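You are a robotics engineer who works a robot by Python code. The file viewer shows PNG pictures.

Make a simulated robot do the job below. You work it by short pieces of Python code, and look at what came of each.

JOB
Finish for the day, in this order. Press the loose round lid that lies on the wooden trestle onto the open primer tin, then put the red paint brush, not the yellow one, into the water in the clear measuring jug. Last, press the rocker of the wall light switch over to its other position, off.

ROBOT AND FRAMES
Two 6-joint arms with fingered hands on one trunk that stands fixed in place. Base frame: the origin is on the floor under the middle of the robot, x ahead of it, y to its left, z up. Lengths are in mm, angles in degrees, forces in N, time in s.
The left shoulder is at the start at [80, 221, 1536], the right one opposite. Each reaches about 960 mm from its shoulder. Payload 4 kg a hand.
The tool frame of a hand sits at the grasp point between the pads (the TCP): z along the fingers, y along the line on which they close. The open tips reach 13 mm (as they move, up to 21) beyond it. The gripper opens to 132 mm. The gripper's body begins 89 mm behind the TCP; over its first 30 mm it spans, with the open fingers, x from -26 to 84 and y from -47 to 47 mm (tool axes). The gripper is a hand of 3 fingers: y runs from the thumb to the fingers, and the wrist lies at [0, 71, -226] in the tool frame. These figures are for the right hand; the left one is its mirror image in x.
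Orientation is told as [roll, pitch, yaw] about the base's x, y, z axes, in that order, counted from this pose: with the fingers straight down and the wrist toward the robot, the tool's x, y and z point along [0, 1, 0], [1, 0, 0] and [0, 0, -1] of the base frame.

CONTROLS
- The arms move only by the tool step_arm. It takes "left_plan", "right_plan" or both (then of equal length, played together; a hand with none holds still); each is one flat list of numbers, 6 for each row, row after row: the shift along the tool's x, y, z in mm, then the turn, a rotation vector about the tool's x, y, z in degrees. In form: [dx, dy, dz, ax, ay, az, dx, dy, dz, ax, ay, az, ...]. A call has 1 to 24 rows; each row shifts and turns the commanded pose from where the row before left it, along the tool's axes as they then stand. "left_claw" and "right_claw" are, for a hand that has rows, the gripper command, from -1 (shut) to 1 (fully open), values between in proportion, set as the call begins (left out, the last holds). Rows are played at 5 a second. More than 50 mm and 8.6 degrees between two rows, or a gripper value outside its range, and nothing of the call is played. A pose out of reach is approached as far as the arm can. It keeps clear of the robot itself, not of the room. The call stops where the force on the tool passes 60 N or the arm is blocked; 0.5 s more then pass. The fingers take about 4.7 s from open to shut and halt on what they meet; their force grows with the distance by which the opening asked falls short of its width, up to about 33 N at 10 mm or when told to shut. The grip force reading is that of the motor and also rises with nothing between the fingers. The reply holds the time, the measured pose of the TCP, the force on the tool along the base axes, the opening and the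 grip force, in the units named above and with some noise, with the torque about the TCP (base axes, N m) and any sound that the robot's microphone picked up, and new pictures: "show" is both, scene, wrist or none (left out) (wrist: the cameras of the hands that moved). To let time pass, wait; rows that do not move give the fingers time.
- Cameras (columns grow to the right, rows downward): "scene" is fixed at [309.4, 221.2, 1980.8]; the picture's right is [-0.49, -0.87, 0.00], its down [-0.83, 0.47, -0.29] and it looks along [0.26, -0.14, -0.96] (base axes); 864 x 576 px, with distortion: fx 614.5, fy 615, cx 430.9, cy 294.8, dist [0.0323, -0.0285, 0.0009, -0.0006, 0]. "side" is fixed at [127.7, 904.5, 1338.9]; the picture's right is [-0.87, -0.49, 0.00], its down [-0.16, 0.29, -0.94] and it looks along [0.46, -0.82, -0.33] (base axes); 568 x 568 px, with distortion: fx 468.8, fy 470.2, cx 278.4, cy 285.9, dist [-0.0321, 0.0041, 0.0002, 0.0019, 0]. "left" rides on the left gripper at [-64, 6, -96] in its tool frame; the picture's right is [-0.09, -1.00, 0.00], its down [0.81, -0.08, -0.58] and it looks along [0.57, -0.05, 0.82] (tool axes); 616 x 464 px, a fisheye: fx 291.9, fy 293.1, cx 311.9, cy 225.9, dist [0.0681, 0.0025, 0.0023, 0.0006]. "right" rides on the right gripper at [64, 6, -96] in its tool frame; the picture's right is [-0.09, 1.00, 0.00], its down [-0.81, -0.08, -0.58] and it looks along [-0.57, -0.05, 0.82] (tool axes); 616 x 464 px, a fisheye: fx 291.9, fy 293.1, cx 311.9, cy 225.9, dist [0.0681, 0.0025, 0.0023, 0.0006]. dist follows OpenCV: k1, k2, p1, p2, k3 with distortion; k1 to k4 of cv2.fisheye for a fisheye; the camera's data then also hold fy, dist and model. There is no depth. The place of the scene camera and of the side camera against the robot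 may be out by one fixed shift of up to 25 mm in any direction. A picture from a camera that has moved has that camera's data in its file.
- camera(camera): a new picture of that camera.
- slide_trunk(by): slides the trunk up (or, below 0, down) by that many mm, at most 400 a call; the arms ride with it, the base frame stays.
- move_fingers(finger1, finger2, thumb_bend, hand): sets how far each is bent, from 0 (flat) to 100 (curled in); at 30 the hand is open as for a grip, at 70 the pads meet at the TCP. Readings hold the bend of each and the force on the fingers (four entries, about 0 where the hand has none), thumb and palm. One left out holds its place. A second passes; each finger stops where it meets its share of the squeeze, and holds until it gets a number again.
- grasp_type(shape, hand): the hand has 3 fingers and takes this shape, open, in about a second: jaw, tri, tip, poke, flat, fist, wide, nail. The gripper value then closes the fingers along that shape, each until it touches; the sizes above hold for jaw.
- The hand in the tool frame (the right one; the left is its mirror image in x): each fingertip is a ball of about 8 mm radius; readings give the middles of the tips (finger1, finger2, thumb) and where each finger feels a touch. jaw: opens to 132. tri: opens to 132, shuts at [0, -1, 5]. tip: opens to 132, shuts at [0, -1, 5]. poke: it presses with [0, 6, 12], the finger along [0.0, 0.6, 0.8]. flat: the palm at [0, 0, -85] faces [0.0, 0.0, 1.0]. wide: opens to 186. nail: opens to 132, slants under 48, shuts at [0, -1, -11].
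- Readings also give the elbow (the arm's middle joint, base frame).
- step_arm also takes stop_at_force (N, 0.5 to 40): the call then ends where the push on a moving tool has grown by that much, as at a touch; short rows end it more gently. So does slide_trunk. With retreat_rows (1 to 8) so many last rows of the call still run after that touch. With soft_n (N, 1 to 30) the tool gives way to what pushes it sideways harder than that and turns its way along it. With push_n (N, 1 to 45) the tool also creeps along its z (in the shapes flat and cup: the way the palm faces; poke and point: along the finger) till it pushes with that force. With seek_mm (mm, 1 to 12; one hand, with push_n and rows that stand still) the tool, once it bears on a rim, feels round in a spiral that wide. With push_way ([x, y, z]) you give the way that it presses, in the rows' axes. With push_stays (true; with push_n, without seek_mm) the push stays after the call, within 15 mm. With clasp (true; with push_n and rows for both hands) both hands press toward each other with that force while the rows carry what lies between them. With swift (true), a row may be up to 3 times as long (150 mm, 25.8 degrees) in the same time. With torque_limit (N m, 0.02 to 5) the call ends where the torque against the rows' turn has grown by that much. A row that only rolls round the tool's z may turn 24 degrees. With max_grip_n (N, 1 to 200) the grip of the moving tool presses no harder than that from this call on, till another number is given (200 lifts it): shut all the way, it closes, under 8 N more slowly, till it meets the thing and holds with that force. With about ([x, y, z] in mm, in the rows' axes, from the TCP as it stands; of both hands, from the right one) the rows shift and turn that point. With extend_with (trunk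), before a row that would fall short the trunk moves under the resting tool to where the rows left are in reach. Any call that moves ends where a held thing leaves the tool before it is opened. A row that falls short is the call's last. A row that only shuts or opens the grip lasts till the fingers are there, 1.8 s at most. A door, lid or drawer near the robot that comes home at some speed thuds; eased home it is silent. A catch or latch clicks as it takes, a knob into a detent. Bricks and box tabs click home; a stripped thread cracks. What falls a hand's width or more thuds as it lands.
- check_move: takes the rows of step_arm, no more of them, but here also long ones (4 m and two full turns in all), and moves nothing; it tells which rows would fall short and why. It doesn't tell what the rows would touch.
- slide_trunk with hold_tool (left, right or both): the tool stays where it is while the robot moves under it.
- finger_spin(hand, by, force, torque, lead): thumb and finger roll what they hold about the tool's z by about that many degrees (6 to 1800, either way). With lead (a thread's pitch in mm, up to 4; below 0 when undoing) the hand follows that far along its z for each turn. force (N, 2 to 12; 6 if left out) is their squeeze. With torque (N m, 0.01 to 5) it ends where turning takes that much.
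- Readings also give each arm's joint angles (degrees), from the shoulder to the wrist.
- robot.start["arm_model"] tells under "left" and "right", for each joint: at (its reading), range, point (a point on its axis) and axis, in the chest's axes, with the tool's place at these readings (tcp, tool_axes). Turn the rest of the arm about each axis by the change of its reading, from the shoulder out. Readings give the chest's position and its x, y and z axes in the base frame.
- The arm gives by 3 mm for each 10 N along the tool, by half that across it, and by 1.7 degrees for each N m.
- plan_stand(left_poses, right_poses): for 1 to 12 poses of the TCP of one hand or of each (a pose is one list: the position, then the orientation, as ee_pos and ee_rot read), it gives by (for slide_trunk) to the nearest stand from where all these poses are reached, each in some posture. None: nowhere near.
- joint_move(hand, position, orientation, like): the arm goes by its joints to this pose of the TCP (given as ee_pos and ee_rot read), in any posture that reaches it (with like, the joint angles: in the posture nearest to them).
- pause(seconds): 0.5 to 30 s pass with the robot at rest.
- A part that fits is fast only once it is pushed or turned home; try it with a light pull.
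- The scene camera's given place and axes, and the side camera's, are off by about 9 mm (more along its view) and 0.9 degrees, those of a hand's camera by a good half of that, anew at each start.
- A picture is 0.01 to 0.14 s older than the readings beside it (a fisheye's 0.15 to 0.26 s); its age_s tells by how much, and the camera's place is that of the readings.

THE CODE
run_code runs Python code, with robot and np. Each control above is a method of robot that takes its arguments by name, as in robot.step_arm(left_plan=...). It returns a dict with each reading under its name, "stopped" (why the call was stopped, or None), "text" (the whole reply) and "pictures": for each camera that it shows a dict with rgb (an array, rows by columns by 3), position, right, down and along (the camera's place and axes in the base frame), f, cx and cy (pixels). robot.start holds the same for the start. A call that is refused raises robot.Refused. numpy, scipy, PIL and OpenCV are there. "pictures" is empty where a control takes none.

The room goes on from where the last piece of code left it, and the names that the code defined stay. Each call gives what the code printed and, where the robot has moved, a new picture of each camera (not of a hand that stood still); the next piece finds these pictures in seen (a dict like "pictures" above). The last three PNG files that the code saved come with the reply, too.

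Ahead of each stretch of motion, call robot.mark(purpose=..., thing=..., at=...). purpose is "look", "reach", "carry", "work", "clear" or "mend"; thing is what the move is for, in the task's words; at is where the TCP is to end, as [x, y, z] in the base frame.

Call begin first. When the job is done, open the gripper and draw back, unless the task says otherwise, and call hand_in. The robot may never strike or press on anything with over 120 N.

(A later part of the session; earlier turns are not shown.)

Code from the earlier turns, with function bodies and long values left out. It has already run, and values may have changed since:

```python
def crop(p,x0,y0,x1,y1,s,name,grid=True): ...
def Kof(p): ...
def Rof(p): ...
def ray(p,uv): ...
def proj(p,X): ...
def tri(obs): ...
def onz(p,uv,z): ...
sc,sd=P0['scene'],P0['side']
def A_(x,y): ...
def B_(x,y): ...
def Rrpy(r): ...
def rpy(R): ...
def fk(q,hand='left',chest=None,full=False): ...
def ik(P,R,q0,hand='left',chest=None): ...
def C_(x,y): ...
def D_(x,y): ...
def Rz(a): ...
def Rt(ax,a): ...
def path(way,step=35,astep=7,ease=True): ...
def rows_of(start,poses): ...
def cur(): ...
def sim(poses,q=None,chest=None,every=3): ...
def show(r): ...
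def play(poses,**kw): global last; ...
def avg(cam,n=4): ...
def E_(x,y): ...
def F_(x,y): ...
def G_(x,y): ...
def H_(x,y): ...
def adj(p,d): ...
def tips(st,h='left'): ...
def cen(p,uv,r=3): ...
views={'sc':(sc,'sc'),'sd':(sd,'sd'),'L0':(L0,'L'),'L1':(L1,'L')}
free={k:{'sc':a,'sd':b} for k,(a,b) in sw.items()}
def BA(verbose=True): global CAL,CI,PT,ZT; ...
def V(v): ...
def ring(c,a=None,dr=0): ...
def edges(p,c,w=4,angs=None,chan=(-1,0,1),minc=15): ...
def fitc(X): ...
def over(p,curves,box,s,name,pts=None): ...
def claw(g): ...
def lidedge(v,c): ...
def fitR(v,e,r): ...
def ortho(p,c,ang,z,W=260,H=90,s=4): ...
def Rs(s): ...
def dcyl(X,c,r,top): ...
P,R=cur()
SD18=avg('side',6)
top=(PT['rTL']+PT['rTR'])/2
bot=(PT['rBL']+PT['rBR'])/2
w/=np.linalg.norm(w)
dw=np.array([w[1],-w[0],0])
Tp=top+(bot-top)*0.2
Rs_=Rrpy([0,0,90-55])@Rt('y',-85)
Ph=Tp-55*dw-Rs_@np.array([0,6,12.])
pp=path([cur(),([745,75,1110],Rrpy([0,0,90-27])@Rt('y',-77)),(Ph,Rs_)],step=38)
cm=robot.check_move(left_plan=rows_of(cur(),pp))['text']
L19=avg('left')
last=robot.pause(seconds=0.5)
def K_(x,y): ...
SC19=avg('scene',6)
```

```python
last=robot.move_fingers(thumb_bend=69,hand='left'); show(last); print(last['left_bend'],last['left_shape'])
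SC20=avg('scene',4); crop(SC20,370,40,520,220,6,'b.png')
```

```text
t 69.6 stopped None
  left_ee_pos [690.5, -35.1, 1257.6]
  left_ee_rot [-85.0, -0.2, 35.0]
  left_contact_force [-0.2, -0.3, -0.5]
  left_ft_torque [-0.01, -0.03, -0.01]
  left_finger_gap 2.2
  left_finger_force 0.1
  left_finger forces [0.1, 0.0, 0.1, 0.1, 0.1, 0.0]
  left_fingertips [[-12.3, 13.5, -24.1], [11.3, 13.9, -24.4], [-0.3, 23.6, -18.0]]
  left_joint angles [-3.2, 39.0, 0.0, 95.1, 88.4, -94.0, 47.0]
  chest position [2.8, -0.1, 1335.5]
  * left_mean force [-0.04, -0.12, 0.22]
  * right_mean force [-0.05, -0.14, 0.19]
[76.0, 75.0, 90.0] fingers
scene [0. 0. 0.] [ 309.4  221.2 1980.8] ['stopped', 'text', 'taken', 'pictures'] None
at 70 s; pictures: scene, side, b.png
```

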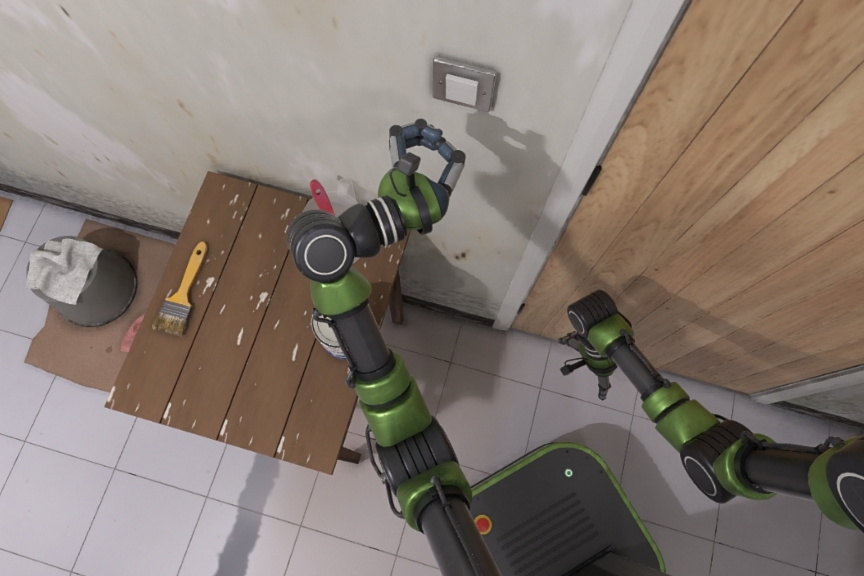

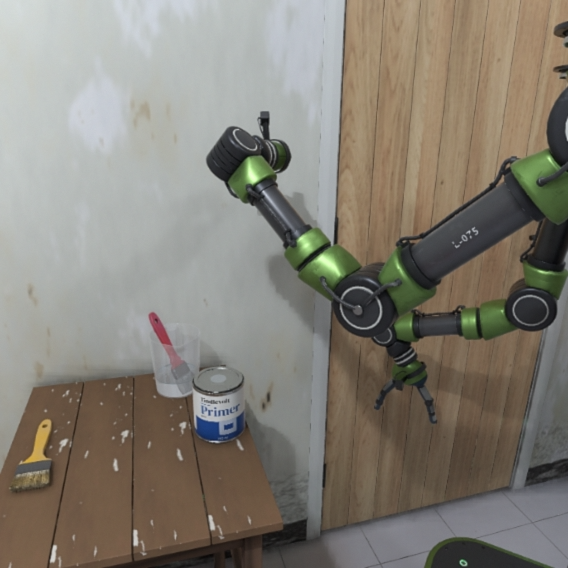

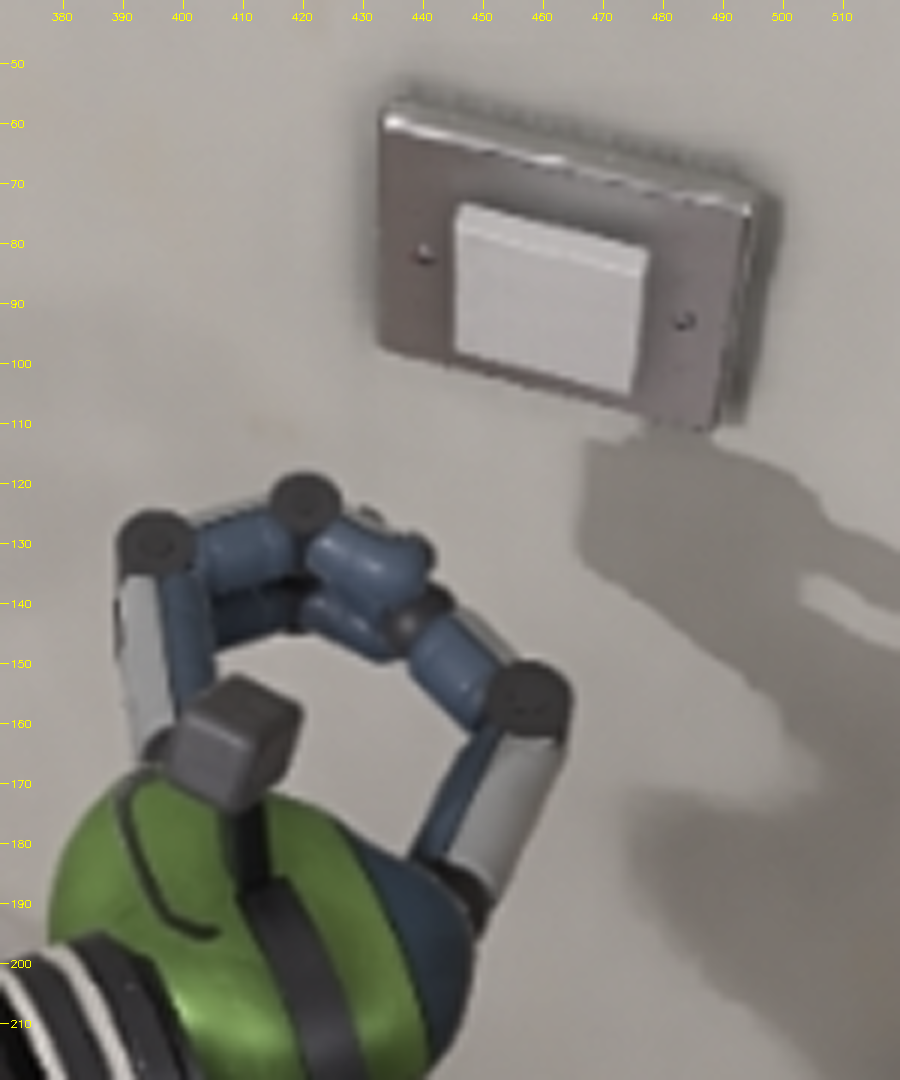

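```python
robot.mark(purpose='mend',thing='finger for the light switch rocker',at=[690,-35,1258])
last=robot.move_fingers(finger1=40,finger2=20,thumb_bend=40,hand='left'); show(last); print(last['left_bend'],last['left_shape'])
SC20=avg('scene',4); crop(SC20,360,40,520,220,6,'b.png')
```

```text
t 71.7 stopped None
  left_ee_pos [692.4, -34.9, 1258.4]
  left_ee_rot [-85.0, -0.2, 35.0]
  left_contact_force [0.4, 0.4, -0.7]
  left_ft_torque [-0.05, 0.0, 0.0]
  left_finger_gap 0.0
  left_finger_force 0.0
  left_finger forces [0.1, 0.0, 0.0, 0.0, 0.0, 0.1]
  left_fingertips [[-11.5, 10.0, -14.2], [11.7, 10.8, -13.2], [0.8, 18.4, -9.9]]
  left_joint angles [-3.2, 39.0, 0.0, 95.2, 88.5, -94.0, 47.1]
  chest position [2.8, -0.1, 1335.5]
  * left_mean force [0.02, -0.05, -0.17]
  * right_mean force [0.09, 0.1, -0.06]
[74.0, 73.0, 78.0] fingers
scene [0. 0. 0.] [ 309.4  221.2 1980.8] ['stopped', 'text', 'taken', 'pictures'] None
at 72 s; pictures: scene, side, b.png
```

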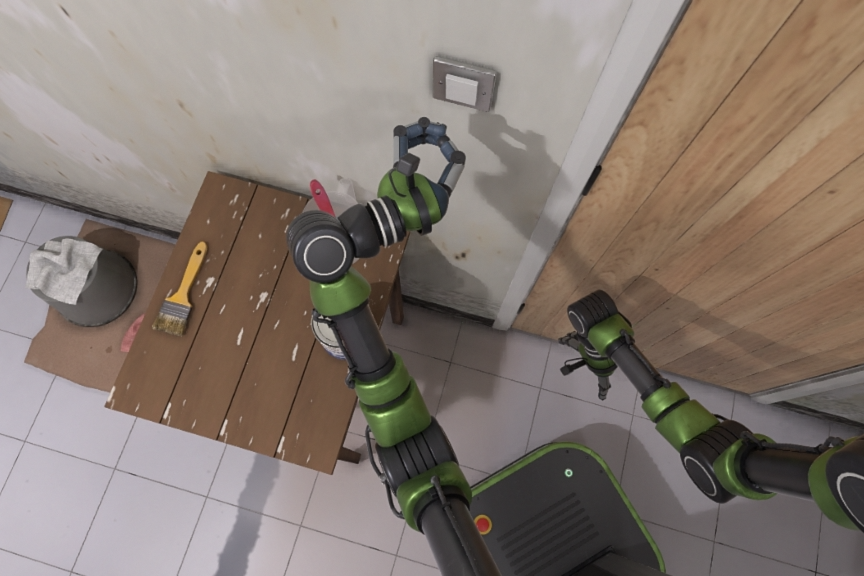

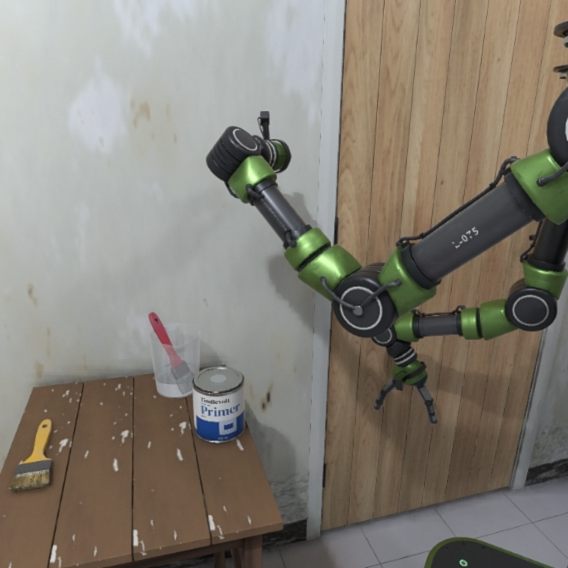

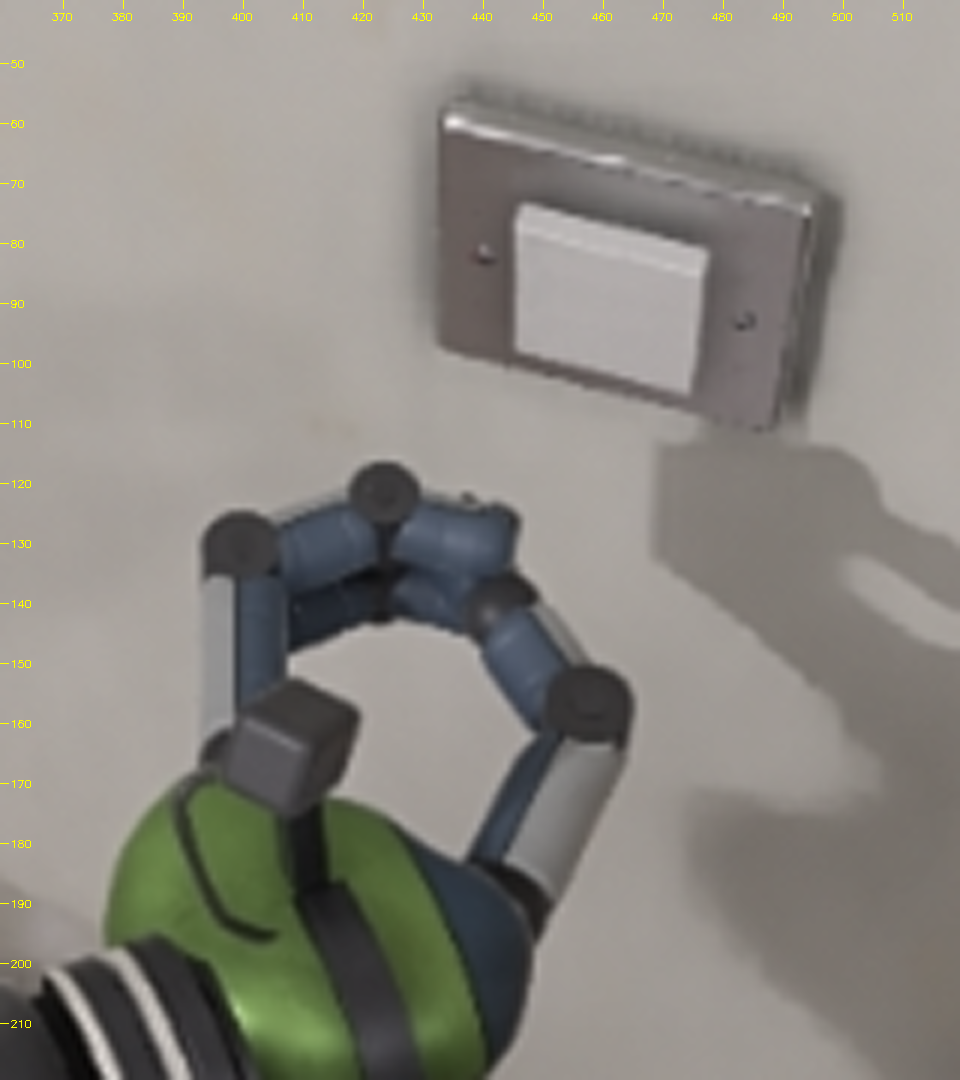

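```python
last=robot.grasp_type(shape='jaw',hand='left'); show(last); print(last['left_bend'],last['left_shape'])
SC20=avg('scene',4); crop(SC20,360,40,520,220,6,'b.png')
L20=avg('left',2); crop(L20,100,100,520,400,2,'a.png')
```

```text
t 72.6 stopped None
  left_ee_pos [692.4, -35.0, 1258.4]
  left_ee_rot [-85.0, -0.2, 35.0]
  left_contact_force [0.4, 0.4, -0.5]
  left_ft_torque [0.02, 0.0, -0.01]
  left_finger_gap 131.6
  left_finger_force 0.2
  left_finger forces [0.0, 0.0, 0.0, 0.1, 0.1, 0.0]
  left_fingertips [[-11.7, 73.3, 4.8], [12.0, 73.5, 4.9], [0.3, -73.1, 6.7]]
  left_joint angles [-3.2, 39.0, 0.0, 95.2, 88.5, -94.0, 47.1]
  chest position [2.8, -0.1, 1335.5]
[30.0, 30.0, 19.0] jaw
scene [0. 0. 0.] [ 309.4  221.2 1980.8] ['stopped', 'text', 'taken', 'pictures'] None
left [0. 0. 0.] [ 644.3   42.7 1329.3] ['stopped', 'text', 'taken', 'pictures'] None
at 73 s; pictures: scene, left, side, b.png, a.png
```

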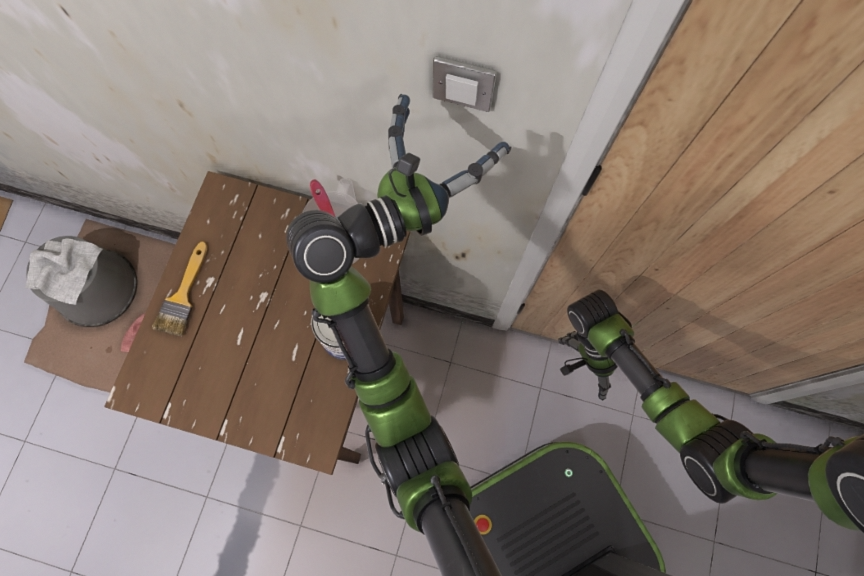

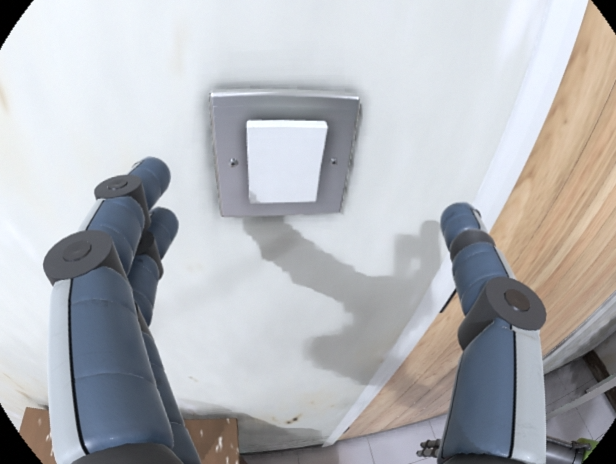

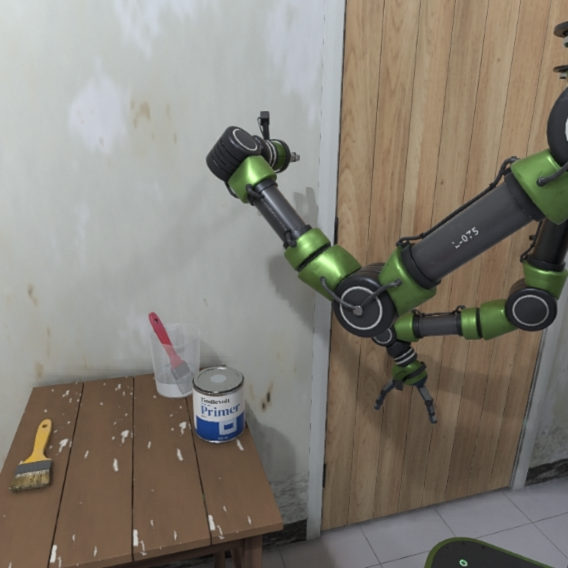

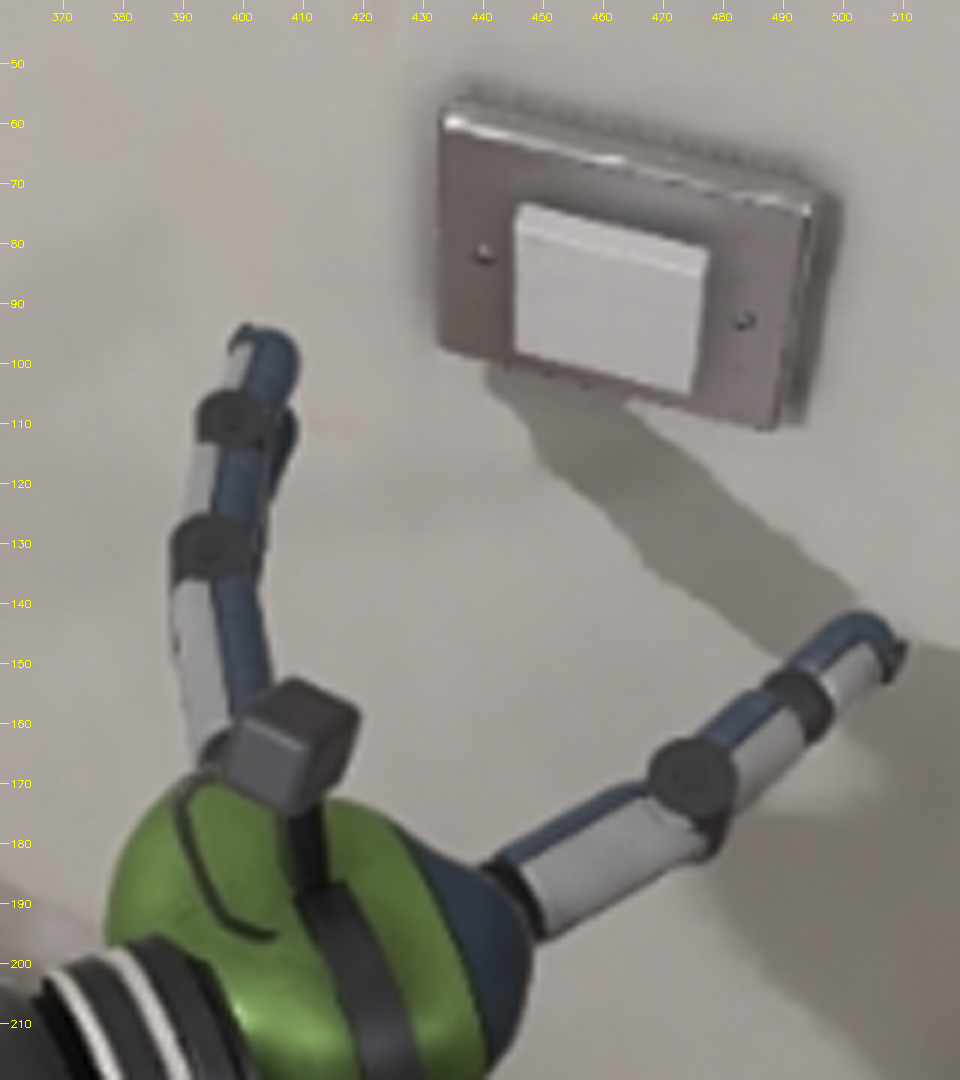

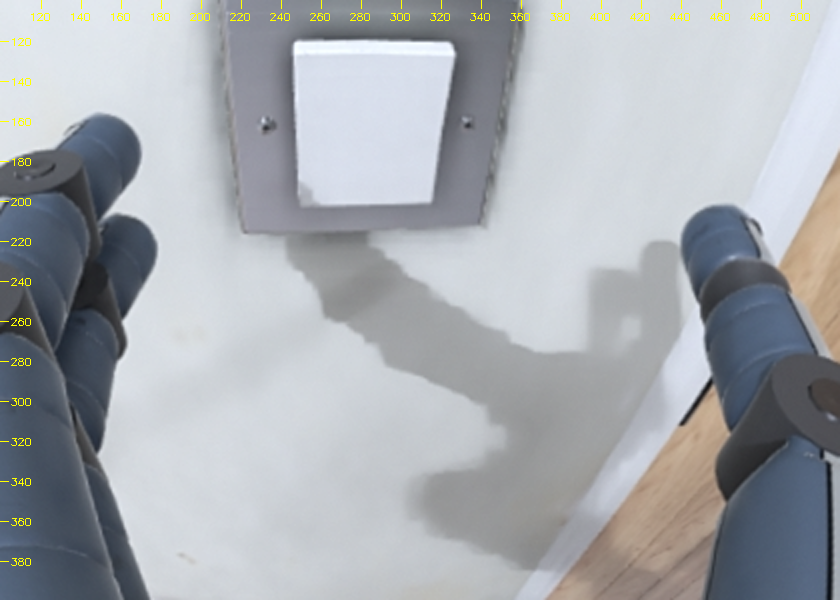

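```python
robot.mark(purpose='reach',thing='rocker of the wall light switch',at=[712,-82,1248])
last=robot.move_fingers(finger1=60,finger2=24,thumb_bend=24,hand='left'); show(last); print(last['left_bend'],last['left_shape'])
top=(PT['rTL']+PT['rTR'])/2; bot=(PT['rBL']+PT['rBR'])/2; Tp=top+(bot-top)*0.2
Rq=Rrpy([0,0,90-48])@Rt('y',-86)
ft=np.array(last['left_fingertips']); Pc=Tp-9*dw-Rq@ft[0]
print(Tp,Pc,'tips: depth past the rocker face',(ft@Rq.T+Pc-Tp)@dw,'sideways',(ft@Rq.T+Pc-Tp)@w,'plate depth',(PT['pTL']-Tp)@dw)
```

```text
t 74.0 stopped None
  left_ee_pos [692.4, -35.0, 1258.4]
  left_ee_rot [-85.0, -0.2, 35.0]
  left_contact_force [0.5, -0.4, -0.1]
  left_ft_torque [0.02, 0.02, 0.01]
  left_finger_gap 99.8
  left_finger_force 0.1
  left_finger forces [0.0, 0.0, 0.1, 0.0, 0.1, 0.0]
  left_fingertips [[-11.8, 31.8, 8.9], [11.5, 79.9, 2.3], [0.3, -81.7, 0.9]]
  left_joint angles [-3.2, 39.0, 0.0, 95.2, 88.5, -94.0, 47.1]
  chest position [2.8, -0.1, 1335.5]
  * left_mean force [0.02, -0.05, -0.12]
  * right_mean force [-0.1, -0.31, 0.01]
[54.0, 24.0, 23.0] fingers
[ 746.02  -77.85 1258.69] [ 709.52  -85.57 1247.54] tips: depth past the rocker face [ -9.   -14.56 -24.03] sideways [  -0.     48.48 -112.85] plate depth 11.263488038433639
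at 74 s; pictures: scene, left, side
```

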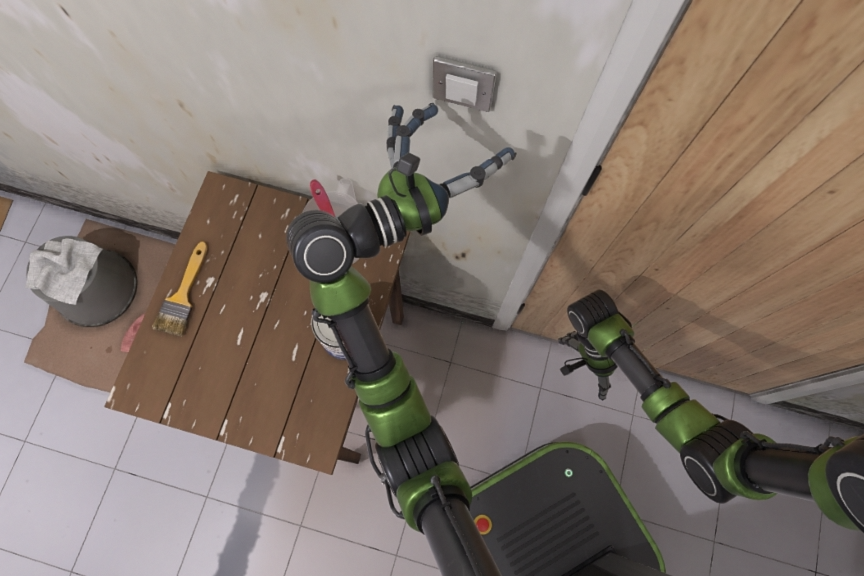

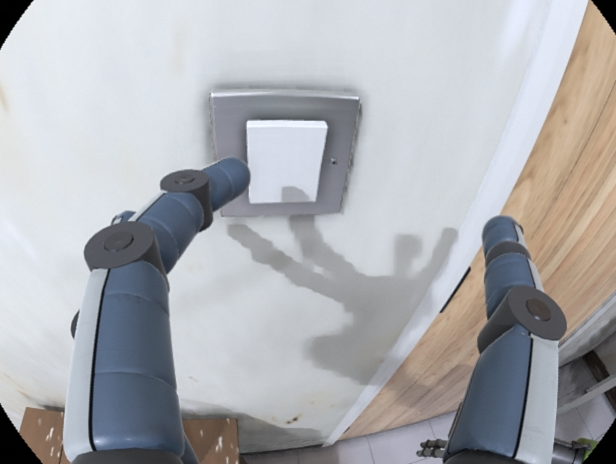

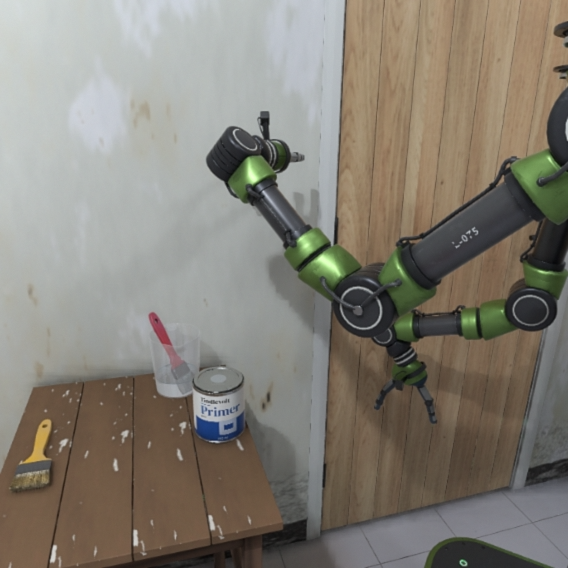

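```python
Pc=Tp-9.5*dw-Rq@np.array([-11.8,27.5,8.5])
play(path([cur(),(Pc-10*dw,Rq)],step=14))
ft=np.array(last['left_fingertips']); Pc=Tp-9.5*dw-Rq@ft[0]
robot.mark(purpose='work',thing='rocker of the wall light switch',at=[float(x) for x in Pc+6*dw])
play([(Pc+s*dw,Rq) for s in (-5,-2,0,2,4,6,8,10,12)],stop_at_force=9)
print('tip depth',(tips(last)-Tp)@dw,'height',tips(last)[0][2]-Tp[2])
SC21=avg('scene',4); crop(SC21,380,35,520,170,7,'b.png')
```

```text
t 75.3 stopped None
  left_ee_pos [706.1, -74.8, 1248.6]
  left_ee_rot [-86.0, 0.0, 42.2]
  left_contact_force [-0.3, 0.2, 0.2]
  left_ft_torque [0.01, -0.02, 0.01]
  left_finger_gap 91.7
  left_finger_force 0.1
  left_finger forces [0.0, 0.0, 0.1, 0.0, 0.0, 0.1]
  left_fingertips [[-11.2, 25.2, 6.3], [11.5, 79.9, 2.3], [0.3, -81.7, 0.9]]
  left_joint angles [-8.7, 37.0, 0.0, 96.4, 80.3, -84.3, 46.6]
  chest position [2.8, -0.4, 1335.5]
  * left joints allow a turn about the tool's z of [230.0, -100.0]
t 77.8 stopped stopped in row 9 (left hand): the force on the tool changed by as much as was asked; the commanded pose now lies on the row's line, as far along as the tool got
  left_ee_pos [717.3, -83.3, 1246.7]
  left_ee_rot [-86.2, -0.1, 42.3]
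  left_contact_force [-5.8, 2.7, 0.4]
  left_ft_torque [-0.03, -0.04, 0.08]
  left_finger_gap 90.5
  left_finger_force 3.3
  left_finger forces [6.5, 0.0, 0.1, 0.0, 0.1, 0.1]
  left_fingertips [[-12.5, 22.6, 5.6], [11.5, 79.9, 2.3], [0.3, -81.7, 0.9]]
  left_joint angles [-9.7, 38.4, 0.0, 92.9, 79.8, -83.1, 44.6]
  chest position [2.0, 0.5, 1336.2]
  * left_touch [[-7.0, 23.6, 14.6], None, None]
  * left joints allow a turn about the tool's z of [230.0, -100.0]
  * heard click
  * stopped in row 9 (left hand) the force on the tool changed by as much as was asked; the commanded pose now lies on the row's line, as far along as the tool got
tip depth [ -8.99 -11.02 -19.68] height 0.14965661235100924
scene [0. 0. 0.] [ 309.4  221.2 1980.8] ['stopped', 'text', 'taken', 'pictures'] None
at 78 s; pictures: scene, left, side, b.png
```

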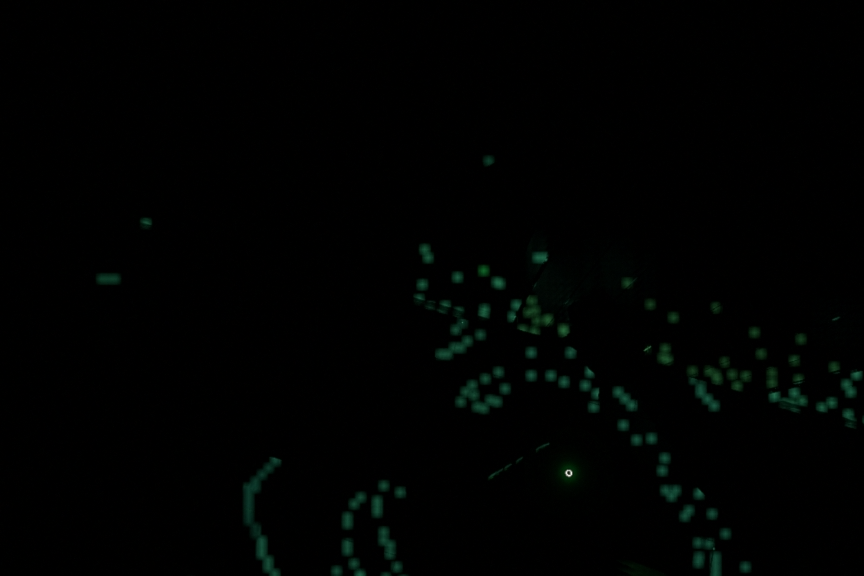

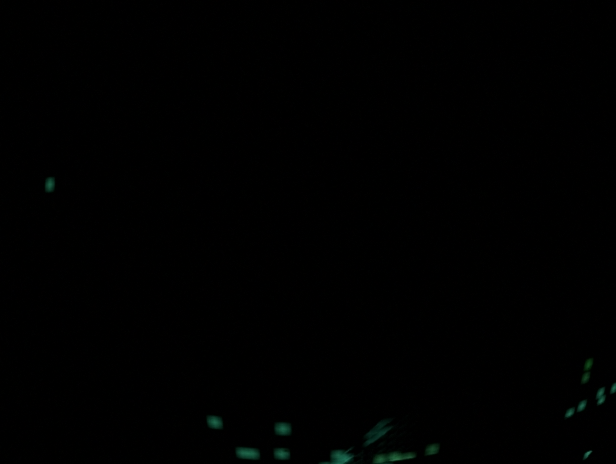

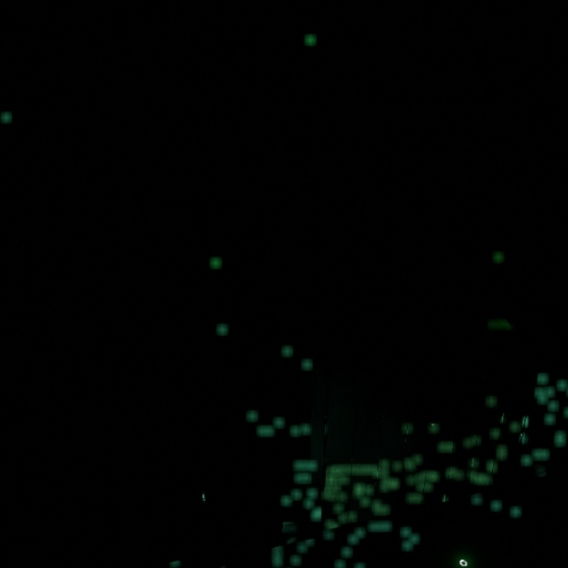

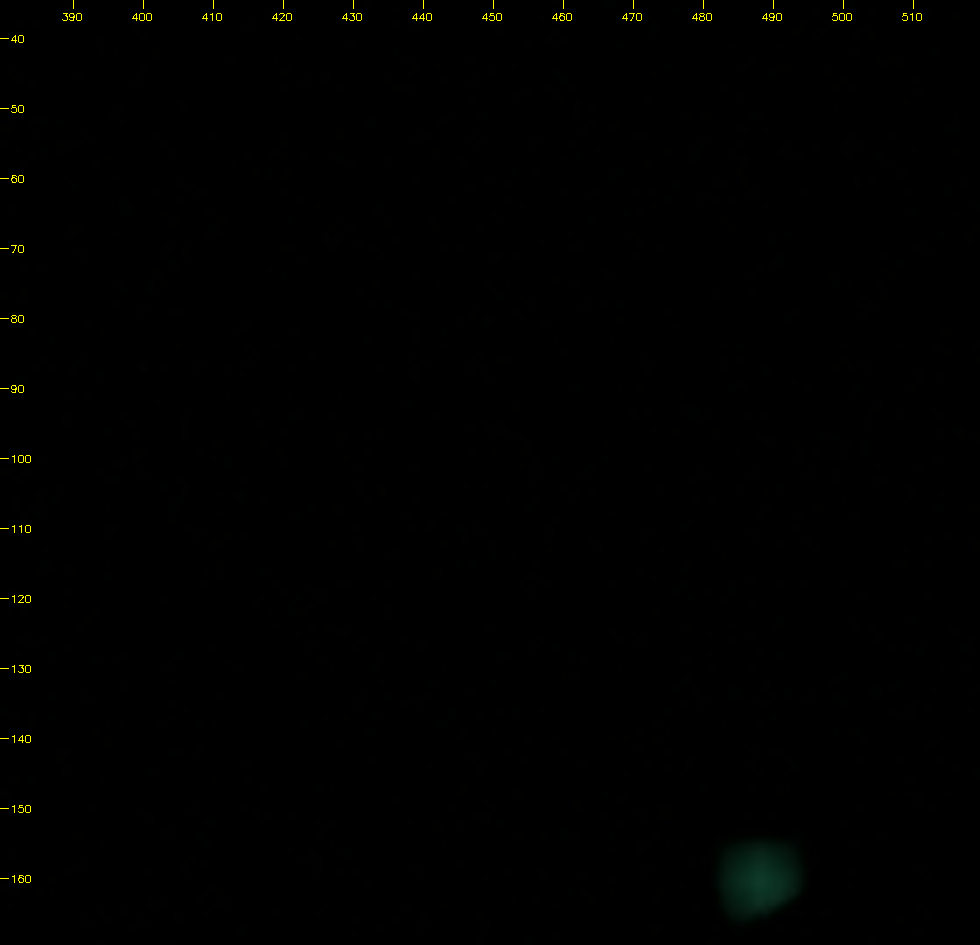

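```python
P,R=cur(); pp=path([(P,R),(P-130*dw,R)],step=26); sim(pp,every=10)
cm=robot.check_move(left_plan=rows_of(cur(),pp))['text']; print(cm); assert cm.startswith('every')
robot.mark(purpose='clear',thing='wall light switch',at=[float(x) for x in P-130*dw])
play(pp,left_claw=1); print(last['left_shape'],last['left_bend'])
print('mean brightness',[robot.camera(camera=c)['pictures'][c]['rgb'].mean().round(1) for c in ('scene','side','left')],'at start',sc['rgb'].mean().round(1))
```

```text
0 [ 710.  -76. 1247.] [ -9.  37.   0.  95.  80. -84.  45.] 
6 [ 625.    8. 1247.] [  0.  27.   0. 115.  86. -91.  54.] 
every row is in reach
left fingertips at the last pose, as now bent (base frame): [[649.0, 15.0, 1259.0], [688.0, 58.0, 1236.0], [567.0, -50.0, 1247.0]]
t 79.7 stopped None
  left_ee_pos [626.2, 4.6, 1247.4]
  left_ee_rot [-86.1, 0.0, 41.8]
  left_contact_force [0.3, 0.2, 0.7]
  left_ft_torque [-0.04, 0.01, -0.05]
  left_finger_gap 131.8
  left_finger_force 0.0
  left_finger forces [0.0, 0.0, 0.0, 0.1, 0.0, 0.0]
  left_fingertips [[-11.6, 75.5, 4.0], [11.8, 74.0, 4.8], [-0.1, -74.8, 4.2]]
  left_joint angles [-0.2, 27.1, 0.0, 114.6, 86.6, -91.1, 54.1]
  chest position [2.9, -1.0, 1336.9]
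  * left joints allow a turn about the tool's z of [230.0, -110.0]
jaw [29.0, 30.0, 30.0]
mean brightness [np.float64(1.3), np.float64(1.5), np.float64(0.8)] at start 125.2
at 80 s; pictures: scene, left, side
```

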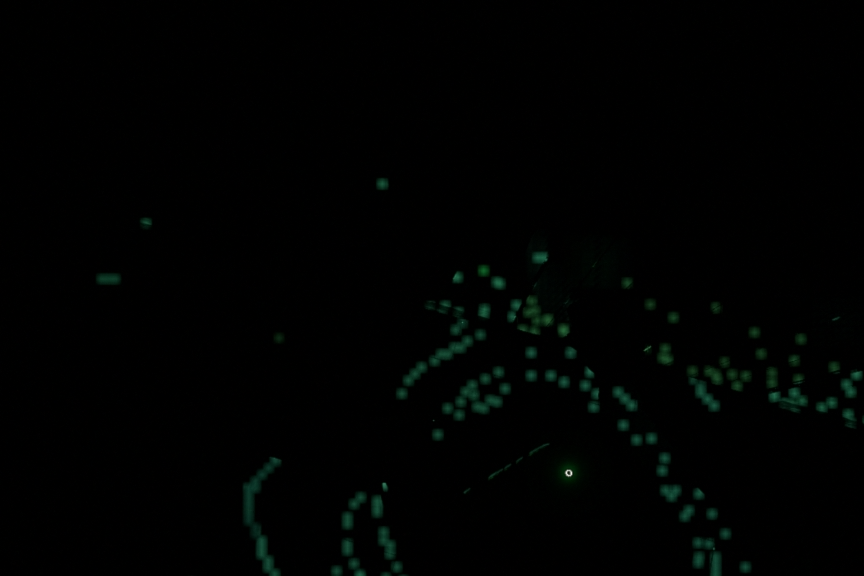

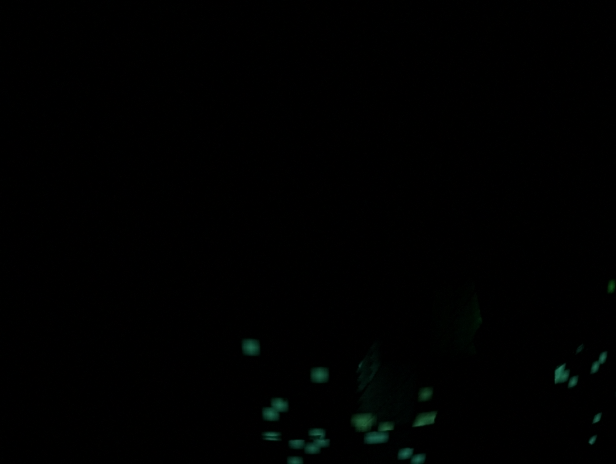

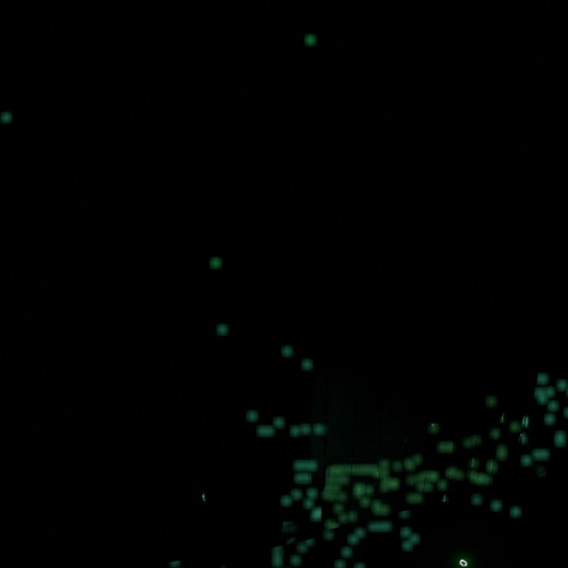

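Request:
hand_in()

```text
Handed in.
```

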